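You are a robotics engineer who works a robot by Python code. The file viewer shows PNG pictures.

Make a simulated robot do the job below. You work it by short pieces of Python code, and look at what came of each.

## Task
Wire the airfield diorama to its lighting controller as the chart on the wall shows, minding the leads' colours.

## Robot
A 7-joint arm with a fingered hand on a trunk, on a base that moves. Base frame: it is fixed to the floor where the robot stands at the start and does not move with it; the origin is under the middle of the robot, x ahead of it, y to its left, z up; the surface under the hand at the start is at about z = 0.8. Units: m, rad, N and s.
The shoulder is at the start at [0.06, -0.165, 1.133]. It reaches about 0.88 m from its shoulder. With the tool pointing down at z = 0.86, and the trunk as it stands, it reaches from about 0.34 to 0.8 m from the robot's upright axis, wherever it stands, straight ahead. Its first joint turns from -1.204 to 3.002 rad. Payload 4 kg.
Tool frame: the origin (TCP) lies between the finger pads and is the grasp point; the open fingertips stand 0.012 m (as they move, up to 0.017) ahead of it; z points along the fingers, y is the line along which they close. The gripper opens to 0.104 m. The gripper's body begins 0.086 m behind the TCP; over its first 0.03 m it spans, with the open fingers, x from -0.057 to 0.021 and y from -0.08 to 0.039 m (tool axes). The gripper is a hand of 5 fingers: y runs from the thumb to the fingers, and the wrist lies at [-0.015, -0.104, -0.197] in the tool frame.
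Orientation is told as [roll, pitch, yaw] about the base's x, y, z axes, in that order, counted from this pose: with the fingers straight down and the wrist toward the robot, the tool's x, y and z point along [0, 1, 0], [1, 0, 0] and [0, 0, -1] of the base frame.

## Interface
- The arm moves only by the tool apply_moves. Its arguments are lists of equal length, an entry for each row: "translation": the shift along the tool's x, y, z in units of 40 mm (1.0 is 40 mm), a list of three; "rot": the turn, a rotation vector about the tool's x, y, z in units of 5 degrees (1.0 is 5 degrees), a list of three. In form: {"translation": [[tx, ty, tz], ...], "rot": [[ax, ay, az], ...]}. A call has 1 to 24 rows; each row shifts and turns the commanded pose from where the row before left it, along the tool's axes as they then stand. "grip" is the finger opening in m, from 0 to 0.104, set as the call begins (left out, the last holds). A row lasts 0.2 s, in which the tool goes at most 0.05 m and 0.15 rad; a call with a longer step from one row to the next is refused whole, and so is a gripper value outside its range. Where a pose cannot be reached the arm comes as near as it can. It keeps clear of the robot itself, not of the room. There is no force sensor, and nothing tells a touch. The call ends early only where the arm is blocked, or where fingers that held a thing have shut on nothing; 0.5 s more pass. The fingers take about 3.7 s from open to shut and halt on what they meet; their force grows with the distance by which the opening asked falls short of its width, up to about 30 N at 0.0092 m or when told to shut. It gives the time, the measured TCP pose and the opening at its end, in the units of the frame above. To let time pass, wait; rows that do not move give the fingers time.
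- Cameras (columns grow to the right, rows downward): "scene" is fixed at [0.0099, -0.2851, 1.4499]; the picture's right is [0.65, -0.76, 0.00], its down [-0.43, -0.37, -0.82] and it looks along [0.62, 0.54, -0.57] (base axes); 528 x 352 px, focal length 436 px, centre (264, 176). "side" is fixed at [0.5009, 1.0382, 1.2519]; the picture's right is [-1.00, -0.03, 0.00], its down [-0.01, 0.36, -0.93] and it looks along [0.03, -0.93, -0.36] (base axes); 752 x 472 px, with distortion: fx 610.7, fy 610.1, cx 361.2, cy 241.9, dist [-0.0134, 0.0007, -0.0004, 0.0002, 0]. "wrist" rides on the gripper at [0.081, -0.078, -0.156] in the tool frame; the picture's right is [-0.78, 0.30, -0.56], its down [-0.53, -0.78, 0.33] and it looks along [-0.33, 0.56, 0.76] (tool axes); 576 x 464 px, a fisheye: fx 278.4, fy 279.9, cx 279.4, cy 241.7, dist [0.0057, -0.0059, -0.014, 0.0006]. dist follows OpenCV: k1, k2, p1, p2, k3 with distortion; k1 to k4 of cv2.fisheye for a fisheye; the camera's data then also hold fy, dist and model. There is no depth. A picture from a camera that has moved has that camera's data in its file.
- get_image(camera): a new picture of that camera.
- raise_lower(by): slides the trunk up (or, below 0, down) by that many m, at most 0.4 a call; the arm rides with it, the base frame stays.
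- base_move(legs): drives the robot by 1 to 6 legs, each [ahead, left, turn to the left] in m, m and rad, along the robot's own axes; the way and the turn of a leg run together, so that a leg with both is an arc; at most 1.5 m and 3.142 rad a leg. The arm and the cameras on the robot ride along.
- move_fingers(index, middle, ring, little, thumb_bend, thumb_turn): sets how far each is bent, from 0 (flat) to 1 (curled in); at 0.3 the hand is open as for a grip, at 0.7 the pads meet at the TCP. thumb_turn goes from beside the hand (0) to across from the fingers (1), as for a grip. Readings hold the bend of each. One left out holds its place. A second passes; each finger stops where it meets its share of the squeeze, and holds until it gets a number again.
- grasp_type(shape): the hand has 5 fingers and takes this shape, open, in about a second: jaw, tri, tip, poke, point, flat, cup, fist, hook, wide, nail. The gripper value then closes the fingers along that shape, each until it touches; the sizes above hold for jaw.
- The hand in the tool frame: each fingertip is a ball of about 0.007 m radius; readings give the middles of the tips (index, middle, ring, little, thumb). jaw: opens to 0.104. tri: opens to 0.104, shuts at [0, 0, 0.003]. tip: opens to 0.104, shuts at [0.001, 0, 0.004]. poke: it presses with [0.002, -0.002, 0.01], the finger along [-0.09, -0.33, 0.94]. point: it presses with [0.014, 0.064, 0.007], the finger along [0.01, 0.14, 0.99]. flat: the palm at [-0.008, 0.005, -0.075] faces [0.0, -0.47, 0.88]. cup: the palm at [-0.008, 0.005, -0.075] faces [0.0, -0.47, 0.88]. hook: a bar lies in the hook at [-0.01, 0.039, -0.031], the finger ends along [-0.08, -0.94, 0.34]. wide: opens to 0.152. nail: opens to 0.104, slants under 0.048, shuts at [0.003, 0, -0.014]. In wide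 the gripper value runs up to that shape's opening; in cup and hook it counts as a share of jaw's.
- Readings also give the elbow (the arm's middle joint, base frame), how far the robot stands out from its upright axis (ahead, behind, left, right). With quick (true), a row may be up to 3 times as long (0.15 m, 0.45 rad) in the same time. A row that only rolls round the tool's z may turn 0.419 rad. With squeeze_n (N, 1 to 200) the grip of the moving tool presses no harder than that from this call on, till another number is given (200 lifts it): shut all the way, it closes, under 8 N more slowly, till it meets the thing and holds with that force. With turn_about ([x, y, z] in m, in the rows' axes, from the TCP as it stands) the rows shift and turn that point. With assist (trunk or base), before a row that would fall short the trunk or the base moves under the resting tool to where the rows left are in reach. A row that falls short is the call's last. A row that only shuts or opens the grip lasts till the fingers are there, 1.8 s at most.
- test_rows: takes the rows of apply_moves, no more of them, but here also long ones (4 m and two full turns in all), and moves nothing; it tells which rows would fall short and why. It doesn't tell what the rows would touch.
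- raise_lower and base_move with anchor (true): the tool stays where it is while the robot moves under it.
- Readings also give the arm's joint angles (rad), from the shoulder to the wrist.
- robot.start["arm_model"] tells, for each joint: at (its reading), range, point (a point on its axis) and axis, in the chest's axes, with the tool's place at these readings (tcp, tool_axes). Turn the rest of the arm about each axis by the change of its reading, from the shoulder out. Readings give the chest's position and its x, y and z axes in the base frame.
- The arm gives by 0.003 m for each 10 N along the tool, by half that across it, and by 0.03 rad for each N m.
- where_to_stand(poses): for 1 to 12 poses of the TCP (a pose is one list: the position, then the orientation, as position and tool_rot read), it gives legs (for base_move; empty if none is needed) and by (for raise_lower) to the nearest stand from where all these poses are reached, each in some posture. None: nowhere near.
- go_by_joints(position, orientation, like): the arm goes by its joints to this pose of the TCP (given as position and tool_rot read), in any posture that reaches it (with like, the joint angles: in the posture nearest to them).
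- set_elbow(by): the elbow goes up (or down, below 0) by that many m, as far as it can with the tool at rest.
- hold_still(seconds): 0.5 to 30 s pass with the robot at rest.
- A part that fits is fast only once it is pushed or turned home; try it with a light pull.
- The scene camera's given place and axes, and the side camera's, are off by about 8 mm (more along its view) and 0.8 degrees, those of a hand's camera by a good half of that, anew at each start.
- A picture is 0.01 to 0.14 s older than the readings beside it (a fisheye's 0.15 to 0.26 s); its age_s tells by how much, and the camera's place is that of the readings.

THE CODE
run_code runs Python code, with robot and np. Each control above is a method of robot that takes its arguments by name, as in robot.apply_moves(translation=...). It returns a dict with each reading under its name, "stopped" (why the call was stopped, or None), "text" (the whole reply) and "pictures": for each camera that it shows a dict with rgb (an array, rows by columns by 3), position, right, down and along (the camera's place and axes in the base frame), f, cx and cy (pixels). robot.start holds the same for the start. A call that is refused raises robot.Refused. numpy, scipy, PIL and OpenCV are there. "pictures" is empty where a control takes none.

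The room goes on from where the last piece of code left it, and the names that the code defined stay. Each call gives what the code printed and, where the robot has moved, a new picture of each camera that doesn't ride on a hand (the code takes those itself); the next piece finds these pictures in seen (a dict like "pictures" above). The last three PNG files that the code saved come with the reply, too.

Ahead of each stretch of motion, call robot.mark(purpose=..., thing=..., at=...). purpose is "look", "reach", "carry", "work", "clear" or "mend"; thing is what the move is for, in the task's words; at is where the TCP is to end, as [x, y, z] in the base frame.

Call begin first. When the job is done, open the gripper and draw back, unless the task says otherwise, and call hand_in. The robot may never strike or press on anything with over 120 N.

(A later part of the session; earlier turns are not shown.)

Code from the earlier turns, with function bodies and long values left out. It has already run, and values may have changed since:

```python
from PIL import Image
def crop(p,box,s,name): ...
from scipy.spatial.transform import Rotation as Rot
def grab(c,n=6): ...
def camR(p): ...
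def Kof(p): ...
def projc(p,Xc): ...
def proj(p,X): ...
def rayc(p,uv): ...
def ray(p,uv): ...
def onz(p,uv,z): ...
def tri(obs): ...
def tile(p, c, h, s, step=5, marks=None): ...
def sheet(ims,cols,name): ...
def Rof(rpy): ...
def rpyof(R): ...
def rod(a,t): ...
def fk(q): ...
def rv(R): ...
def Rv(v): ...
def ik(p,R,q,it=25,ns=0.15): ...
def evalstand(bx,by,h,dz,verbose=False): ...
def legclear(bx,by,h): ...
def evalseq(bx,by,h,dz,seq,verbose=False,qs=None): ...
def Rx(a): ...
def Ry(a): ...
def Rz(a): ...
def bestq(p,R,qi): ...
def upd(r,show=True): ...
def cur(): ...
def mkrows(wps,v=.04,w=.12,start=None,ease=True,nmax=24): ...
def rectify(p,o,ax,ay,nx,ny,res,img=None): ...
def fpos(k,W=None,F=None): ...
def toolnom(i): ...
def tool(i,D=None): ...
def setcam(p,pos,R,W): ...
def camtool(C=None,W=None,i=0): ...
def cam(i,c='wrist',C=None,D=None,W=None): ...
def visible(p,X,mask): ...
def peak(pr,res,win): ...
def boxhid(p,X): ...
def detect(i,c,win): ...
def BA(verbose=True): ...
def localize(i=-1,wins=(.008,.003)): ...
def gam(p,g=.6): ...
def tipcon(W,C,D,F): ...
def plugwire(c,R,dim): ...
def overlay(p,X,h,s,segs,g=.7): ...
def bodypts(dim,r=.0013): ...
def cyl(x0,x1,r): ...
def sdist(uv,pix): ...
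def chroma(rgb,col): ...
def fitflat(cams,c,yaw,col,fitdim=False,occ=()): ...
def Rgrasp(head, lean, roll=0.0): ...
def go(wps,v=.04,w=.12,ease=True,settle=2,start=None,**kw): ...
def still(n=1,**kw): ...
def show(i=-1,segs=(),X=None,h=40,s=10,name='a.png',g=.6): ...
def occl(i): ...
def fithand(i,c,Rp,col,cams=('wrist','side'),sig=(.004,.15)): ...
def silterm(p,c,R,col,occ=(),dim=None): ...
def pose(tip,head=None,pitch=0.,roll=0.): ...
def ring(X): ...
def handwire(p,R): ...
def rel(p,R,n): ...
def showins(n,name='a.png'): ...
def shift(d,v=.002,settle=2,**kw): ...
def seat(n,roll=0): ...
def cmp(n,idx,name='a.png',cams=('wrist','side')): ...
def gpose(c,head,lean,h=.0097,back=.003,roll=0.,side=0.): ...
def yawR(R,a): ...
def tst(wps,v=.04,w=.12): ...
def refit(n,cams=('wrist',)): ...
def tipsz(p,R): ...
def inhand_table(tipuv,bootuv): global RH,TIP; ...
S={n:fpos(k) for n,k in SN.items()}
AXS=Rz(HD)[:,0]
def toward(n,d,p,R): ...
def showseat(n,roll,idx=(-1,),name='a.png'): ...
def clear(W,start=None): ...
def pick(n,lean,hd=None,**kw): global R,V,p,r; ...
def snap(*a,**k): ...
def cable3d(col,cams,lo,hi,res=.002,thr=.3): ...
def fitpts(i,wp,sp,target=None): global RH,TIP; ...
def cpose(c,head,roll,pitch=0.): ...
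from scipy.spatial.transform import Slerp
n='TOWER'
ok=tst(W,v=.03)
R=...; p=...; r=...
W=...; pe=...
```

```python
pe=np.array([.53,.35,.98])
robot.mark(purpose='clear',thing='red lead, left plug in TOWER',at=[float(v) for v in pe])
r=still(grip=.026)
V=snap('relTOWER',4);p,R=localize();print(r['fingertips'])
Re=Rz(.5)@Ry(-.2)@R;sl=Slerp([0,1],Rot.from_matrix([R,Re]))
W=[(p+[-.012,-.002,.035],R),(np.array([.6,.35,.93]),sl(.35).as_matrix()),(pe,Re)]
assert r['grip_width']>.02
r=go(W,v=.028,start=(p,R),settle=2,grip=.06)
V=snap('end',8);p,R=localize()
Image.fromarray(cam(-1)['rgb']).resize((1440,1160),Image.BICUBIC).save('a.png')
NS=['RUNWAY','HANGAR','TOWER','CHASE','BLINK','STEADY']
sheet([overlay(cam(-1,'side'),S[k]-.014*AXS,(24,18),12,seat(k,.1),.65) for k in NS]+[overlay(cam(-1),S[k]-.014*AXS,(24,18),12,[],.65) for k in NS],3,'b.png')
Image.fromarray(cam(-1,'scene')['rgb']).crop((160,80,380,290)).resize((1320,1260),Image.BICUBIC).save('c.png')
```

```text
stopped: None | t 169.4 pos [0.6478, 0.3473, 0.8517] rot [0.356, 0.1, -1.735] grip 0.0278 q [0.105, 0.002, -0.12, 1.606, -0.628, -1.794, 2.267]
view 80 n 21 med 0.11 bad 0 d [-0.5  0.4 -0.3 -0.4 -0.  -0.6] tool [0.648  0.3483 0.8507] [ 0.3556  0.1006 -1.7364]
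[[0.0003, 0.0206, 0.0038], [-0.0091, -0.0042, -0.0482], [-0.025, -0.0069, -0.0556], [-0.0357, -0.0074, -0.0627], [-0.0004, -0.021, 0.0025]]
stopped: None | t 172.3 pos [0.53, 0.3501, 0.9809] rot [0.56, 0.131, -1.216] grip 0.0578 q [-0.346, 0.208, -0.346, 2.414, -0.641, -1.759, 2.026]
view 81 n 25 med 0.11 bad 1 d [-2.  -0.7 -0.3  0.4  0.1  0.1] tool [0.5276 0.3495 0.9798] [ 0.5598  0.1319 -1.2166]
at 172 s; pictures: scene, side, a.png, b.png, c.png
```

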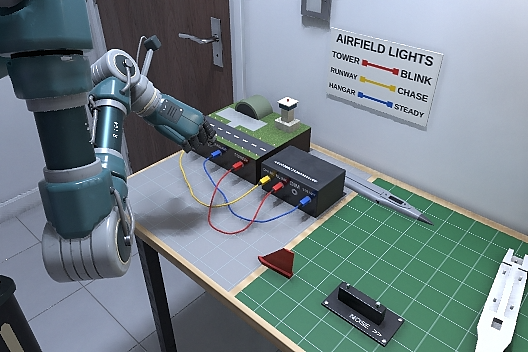

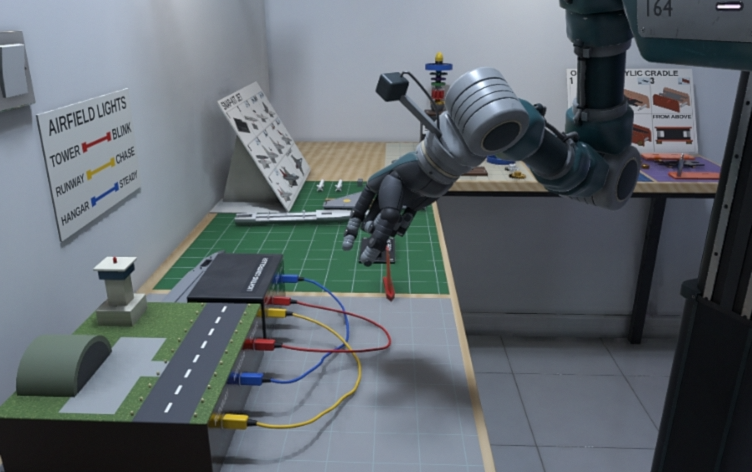

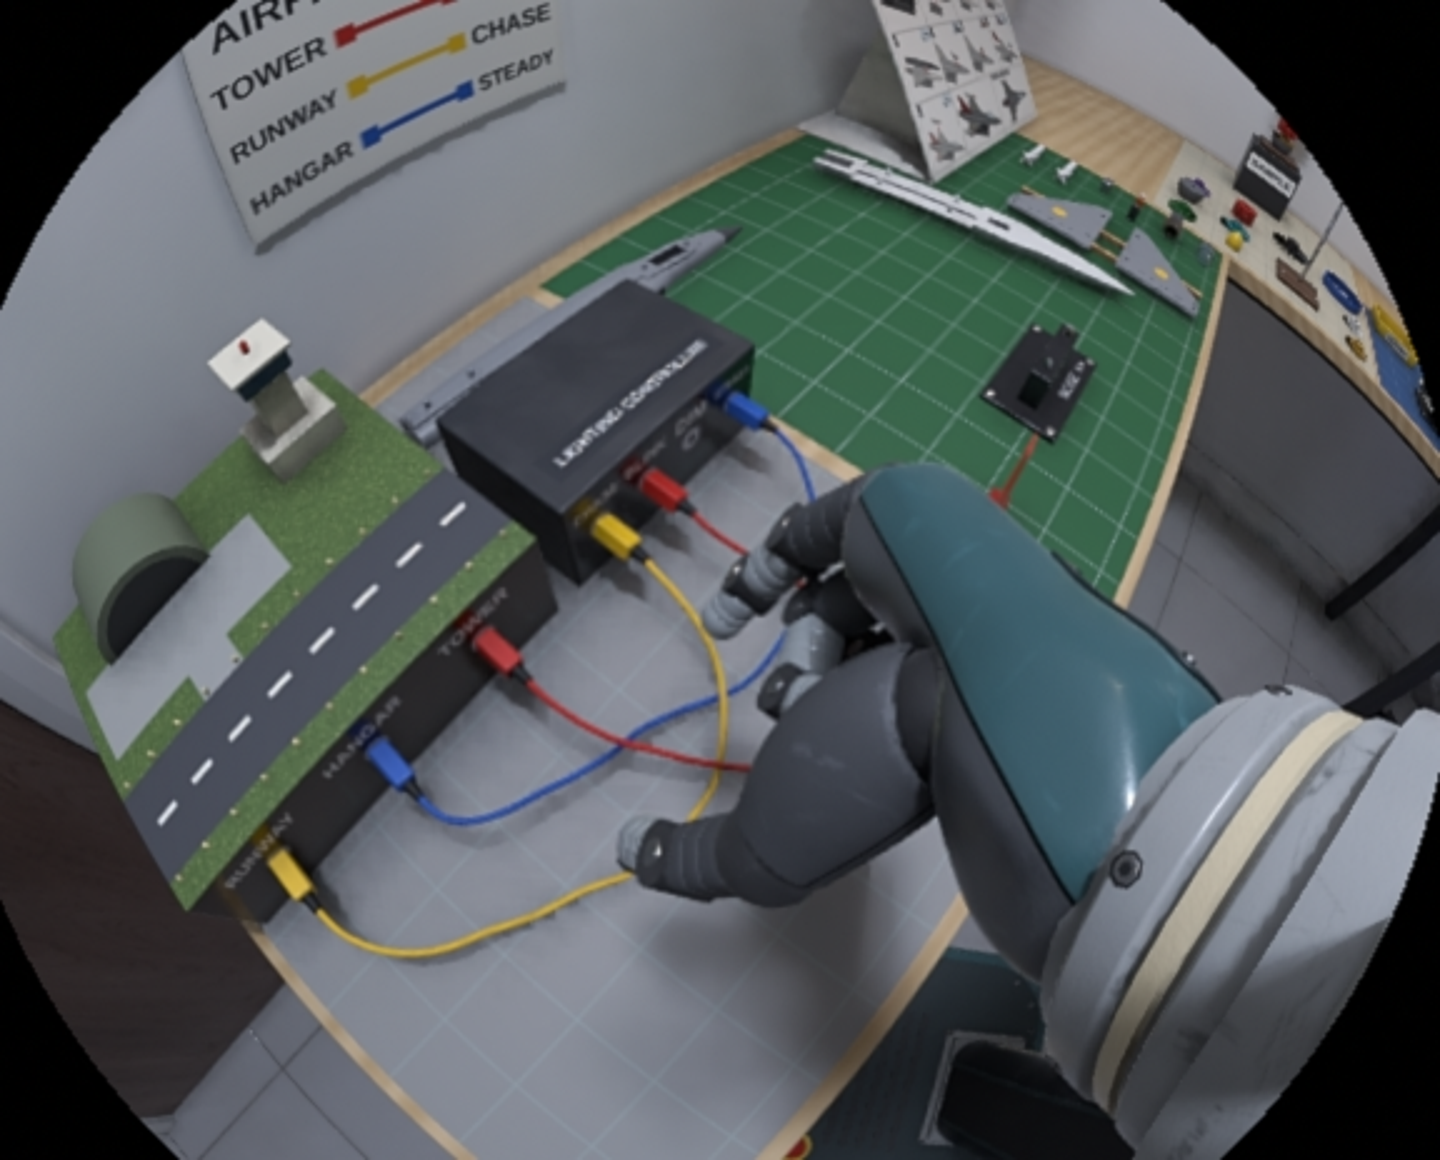

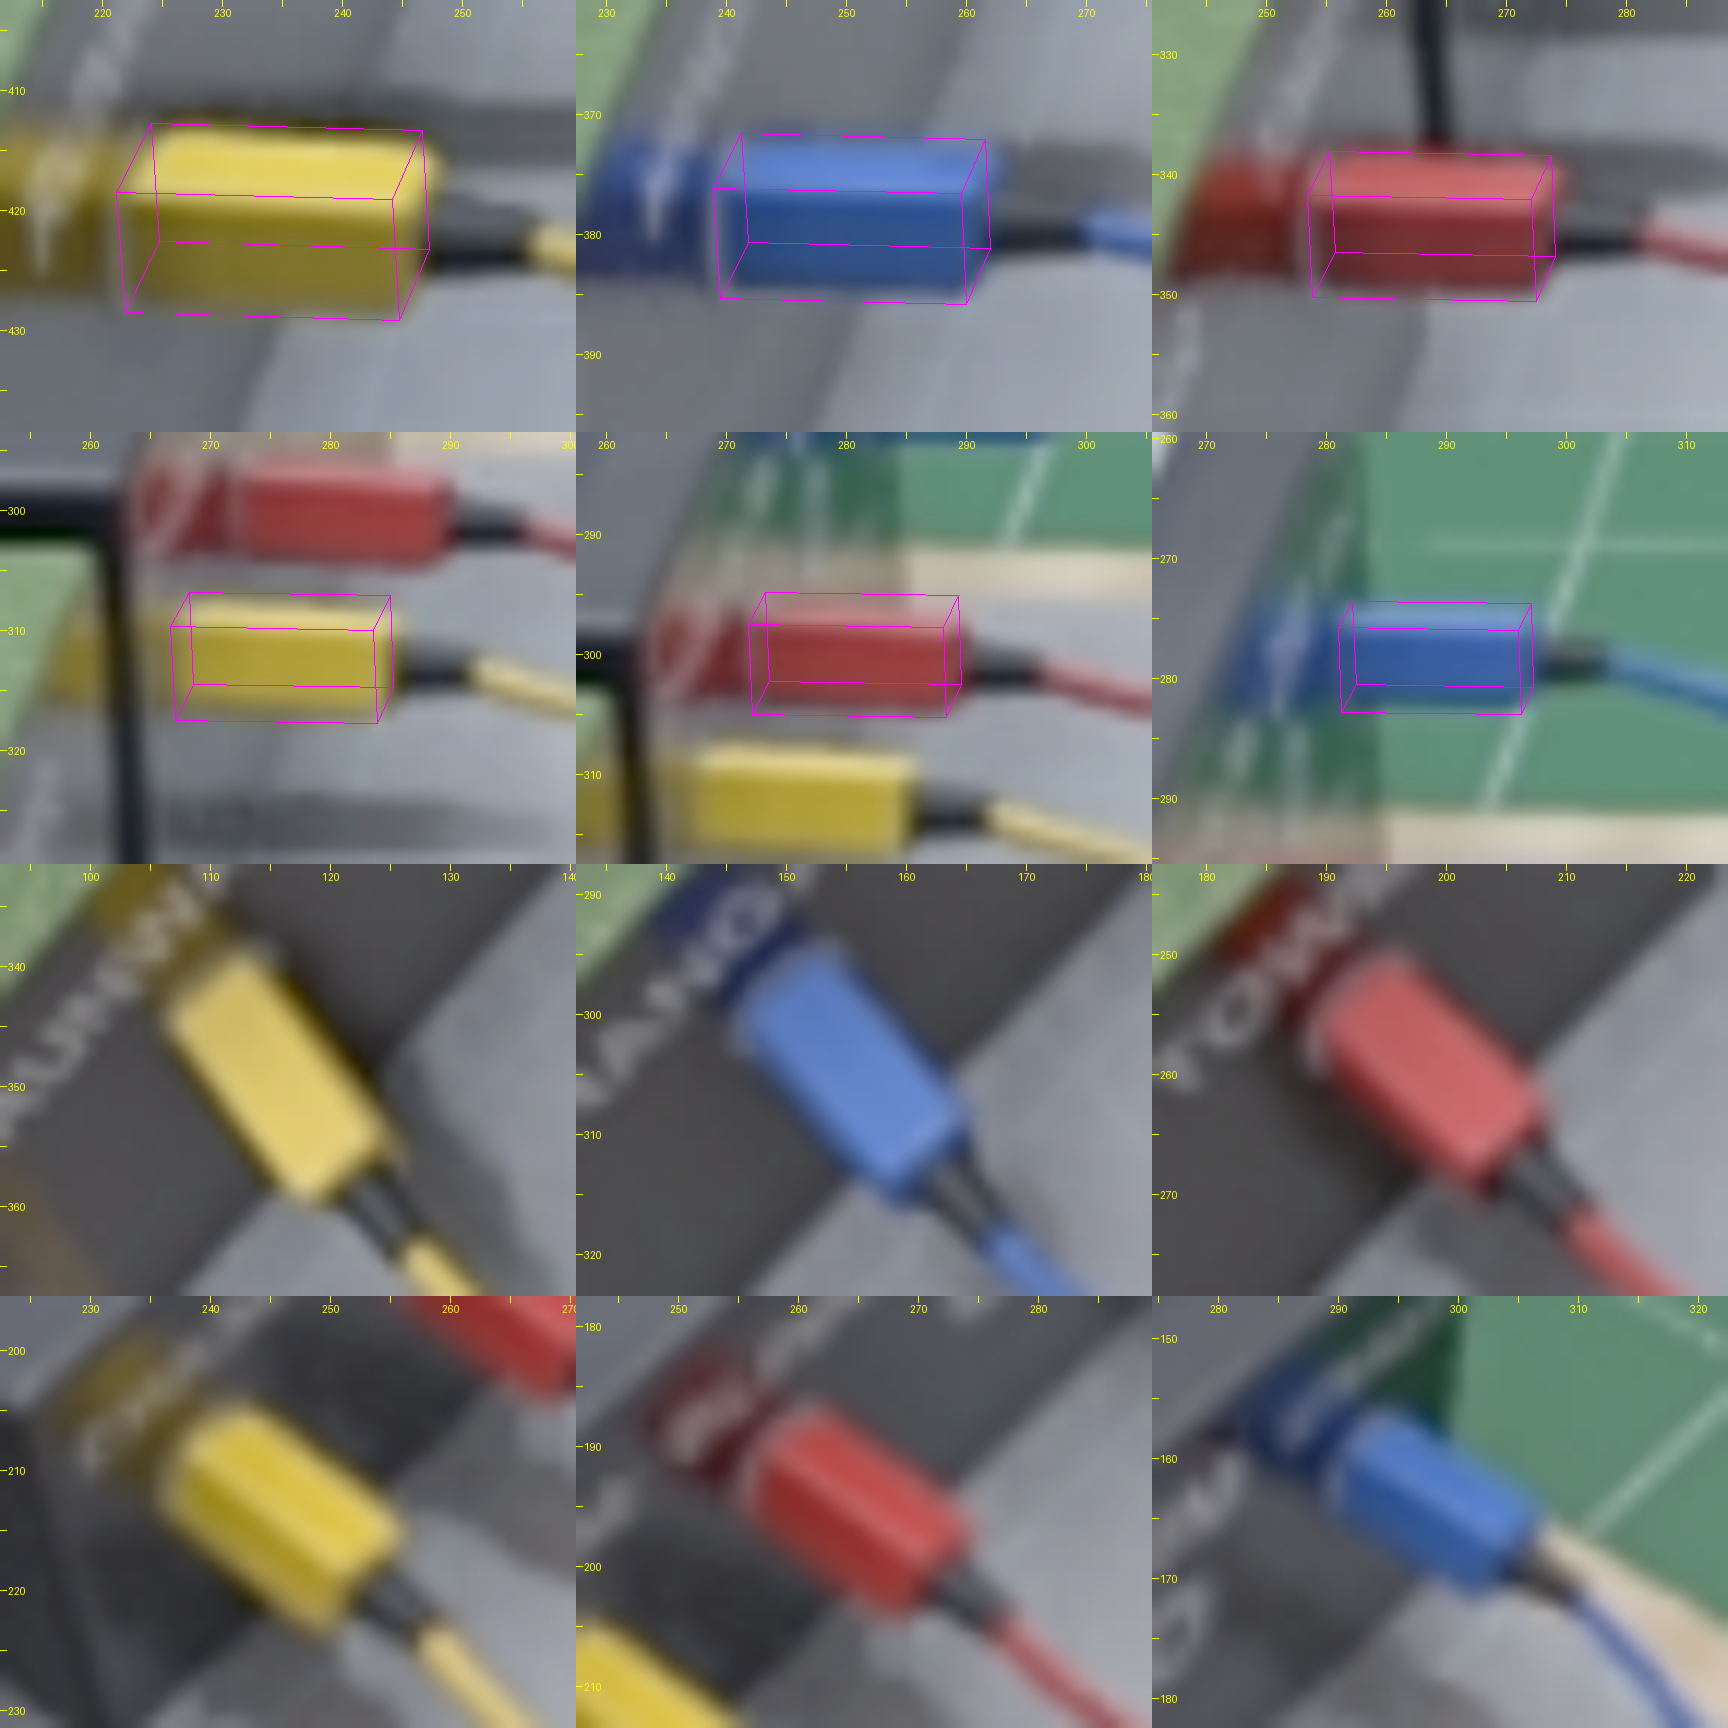

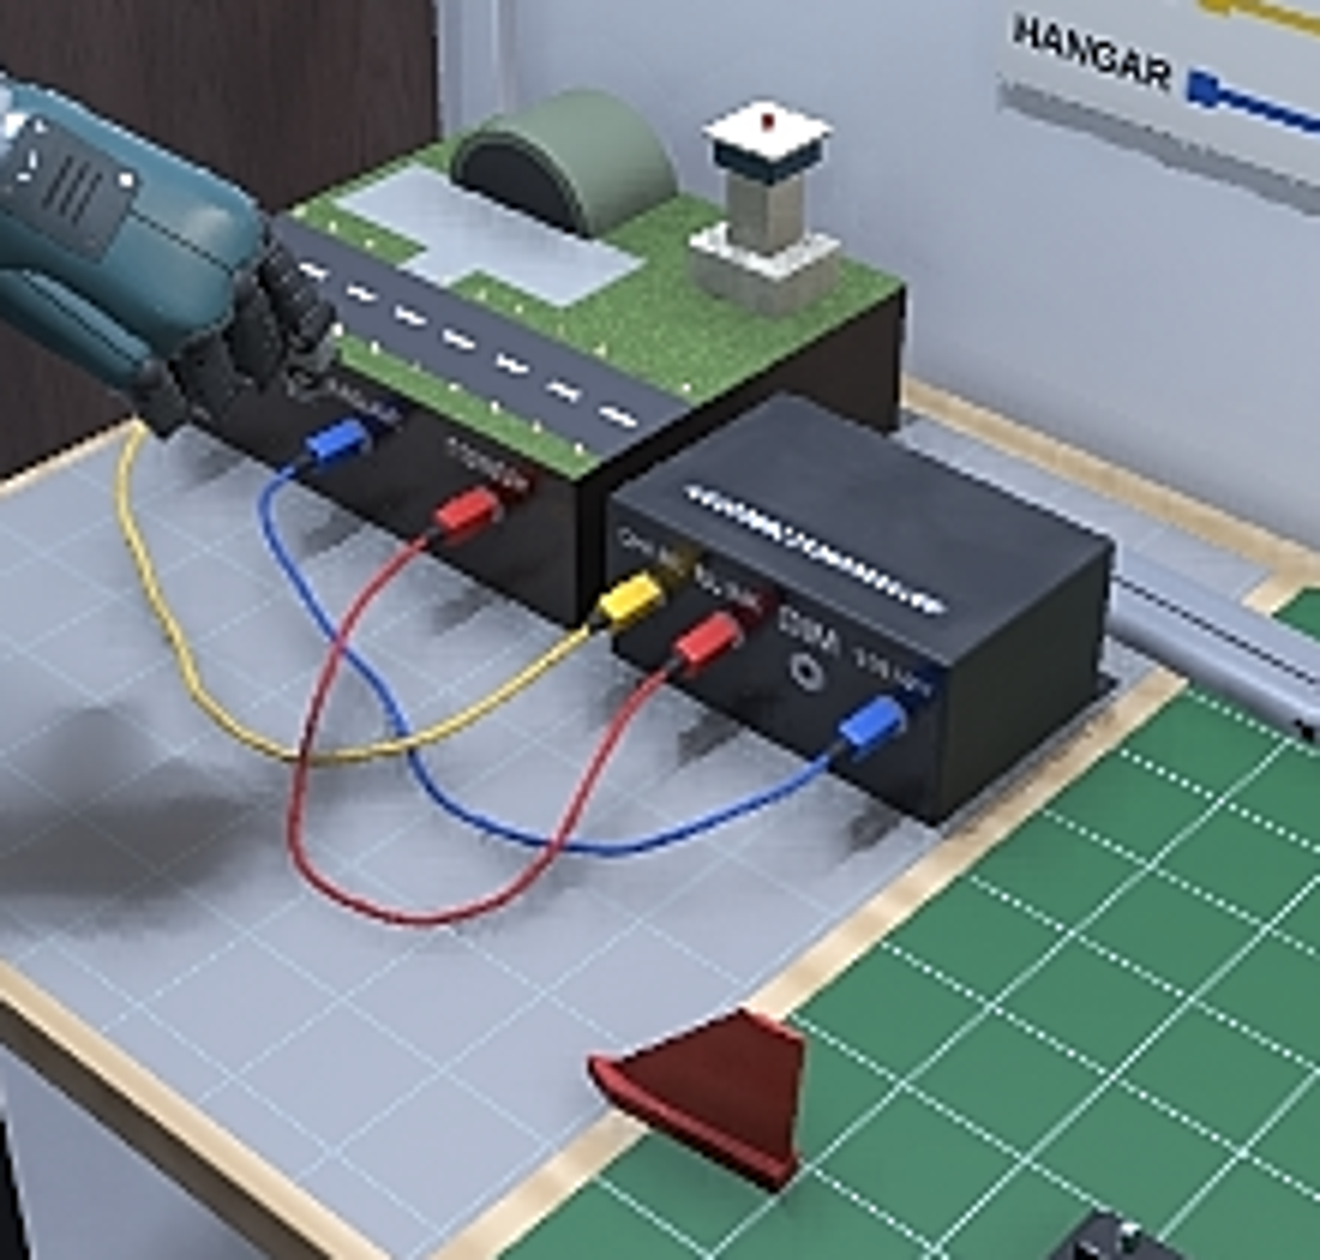

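```python
def big(i,k,box,s): 
    im=Image.fromarray(cam(i,k)['rgb']).crop(box);return im.resize((im.width*s,im.height*s),Image.BICUBIC)
sheet([big(i,'scene',(170,0,528,352),2) for i in (0,-1)]+[big(i,'side',(150,120,508,472),2) for i in (0,-1)],2,'a.png')
sheet([big(i,'scene',(180,125,330,220),6) for i in (0,1,3,-1)],2,'b.png')
```

```text
at 172 s; pictures: a.png, b.png
```

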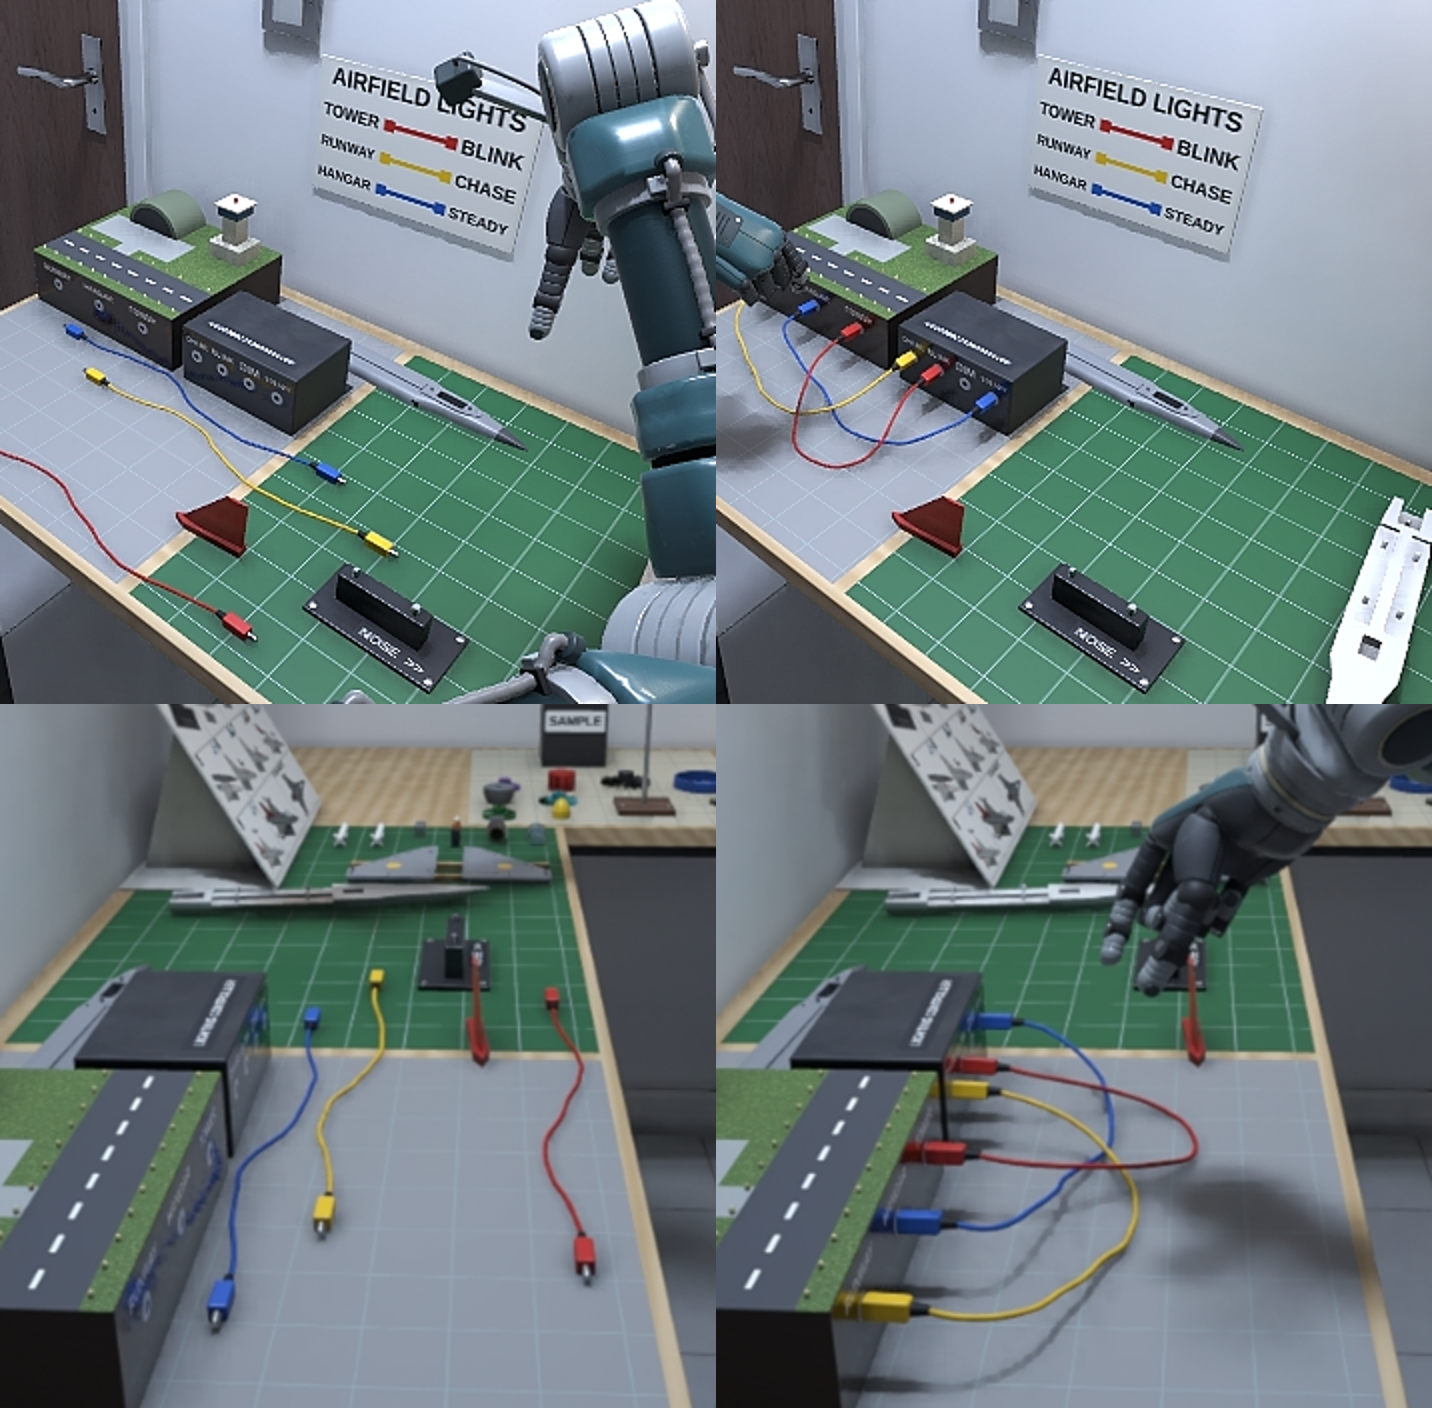

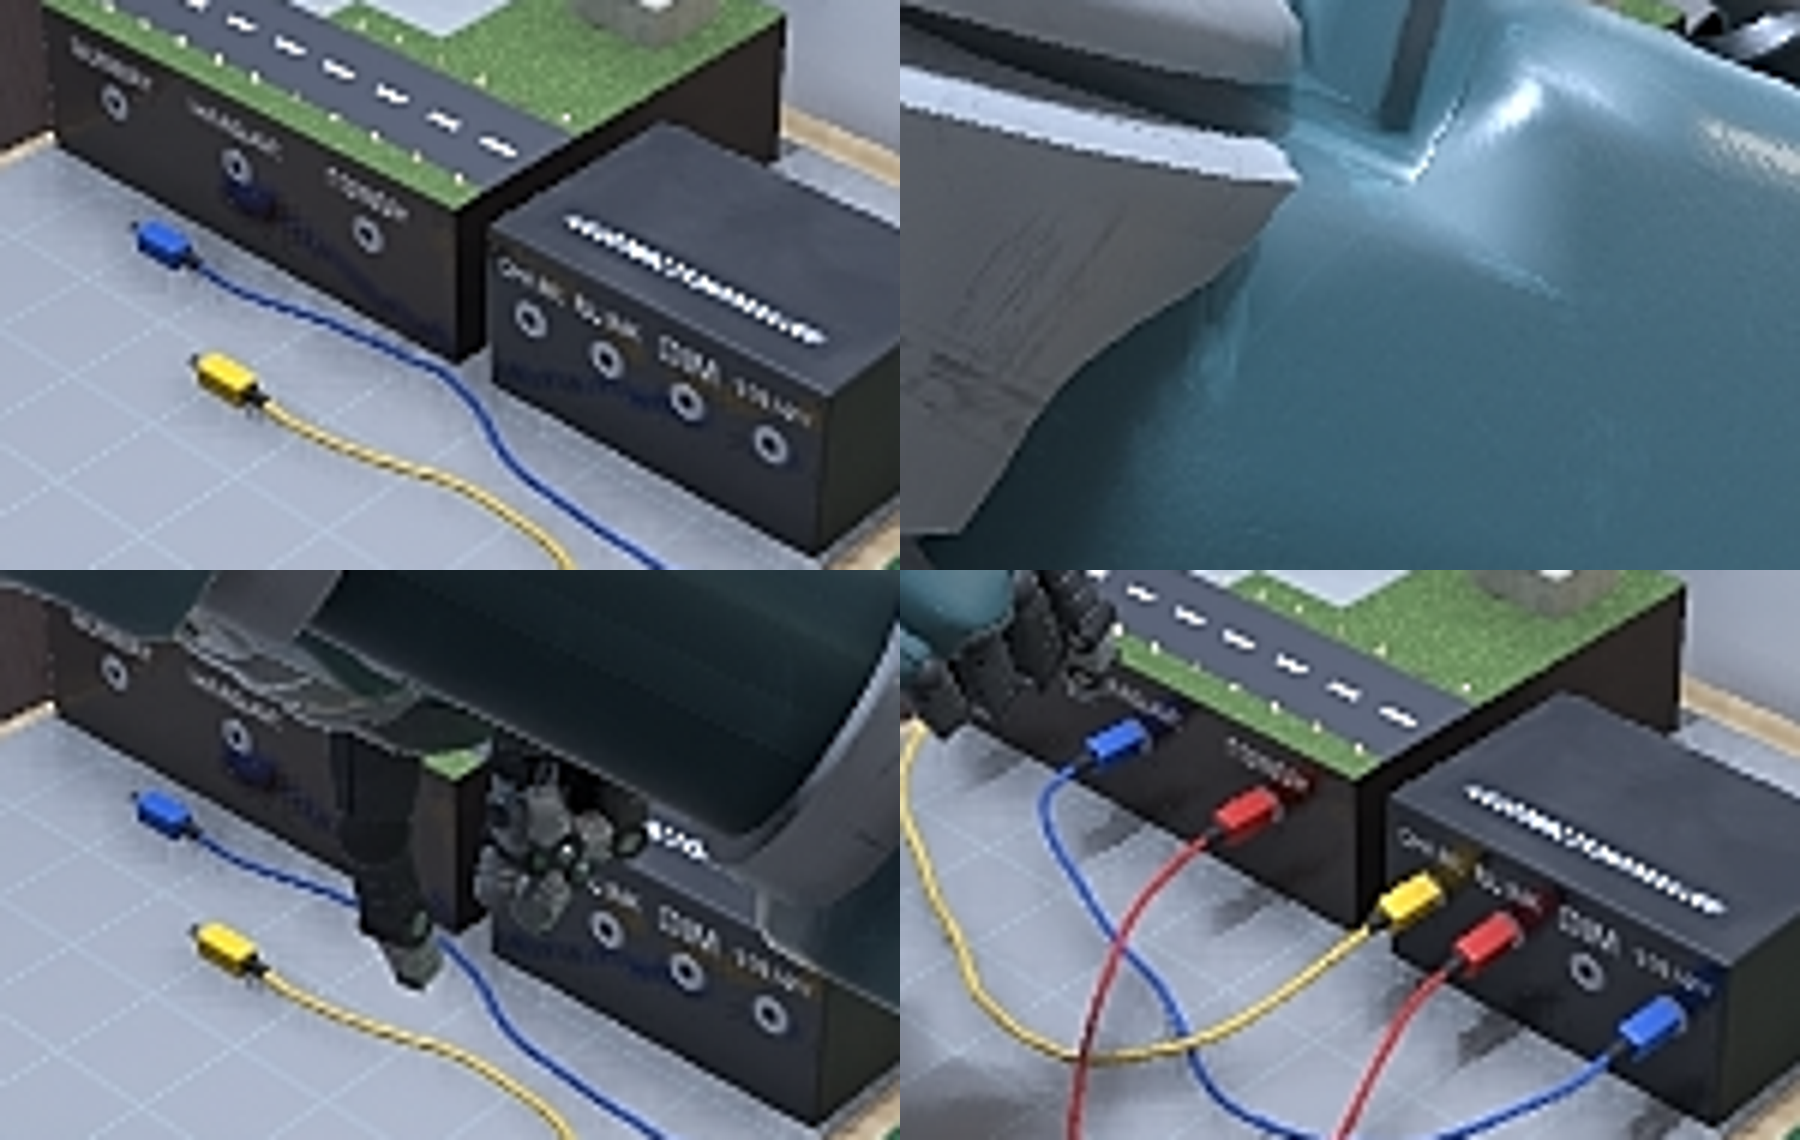

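Request:
hand_in()

```text
Handed in.
```

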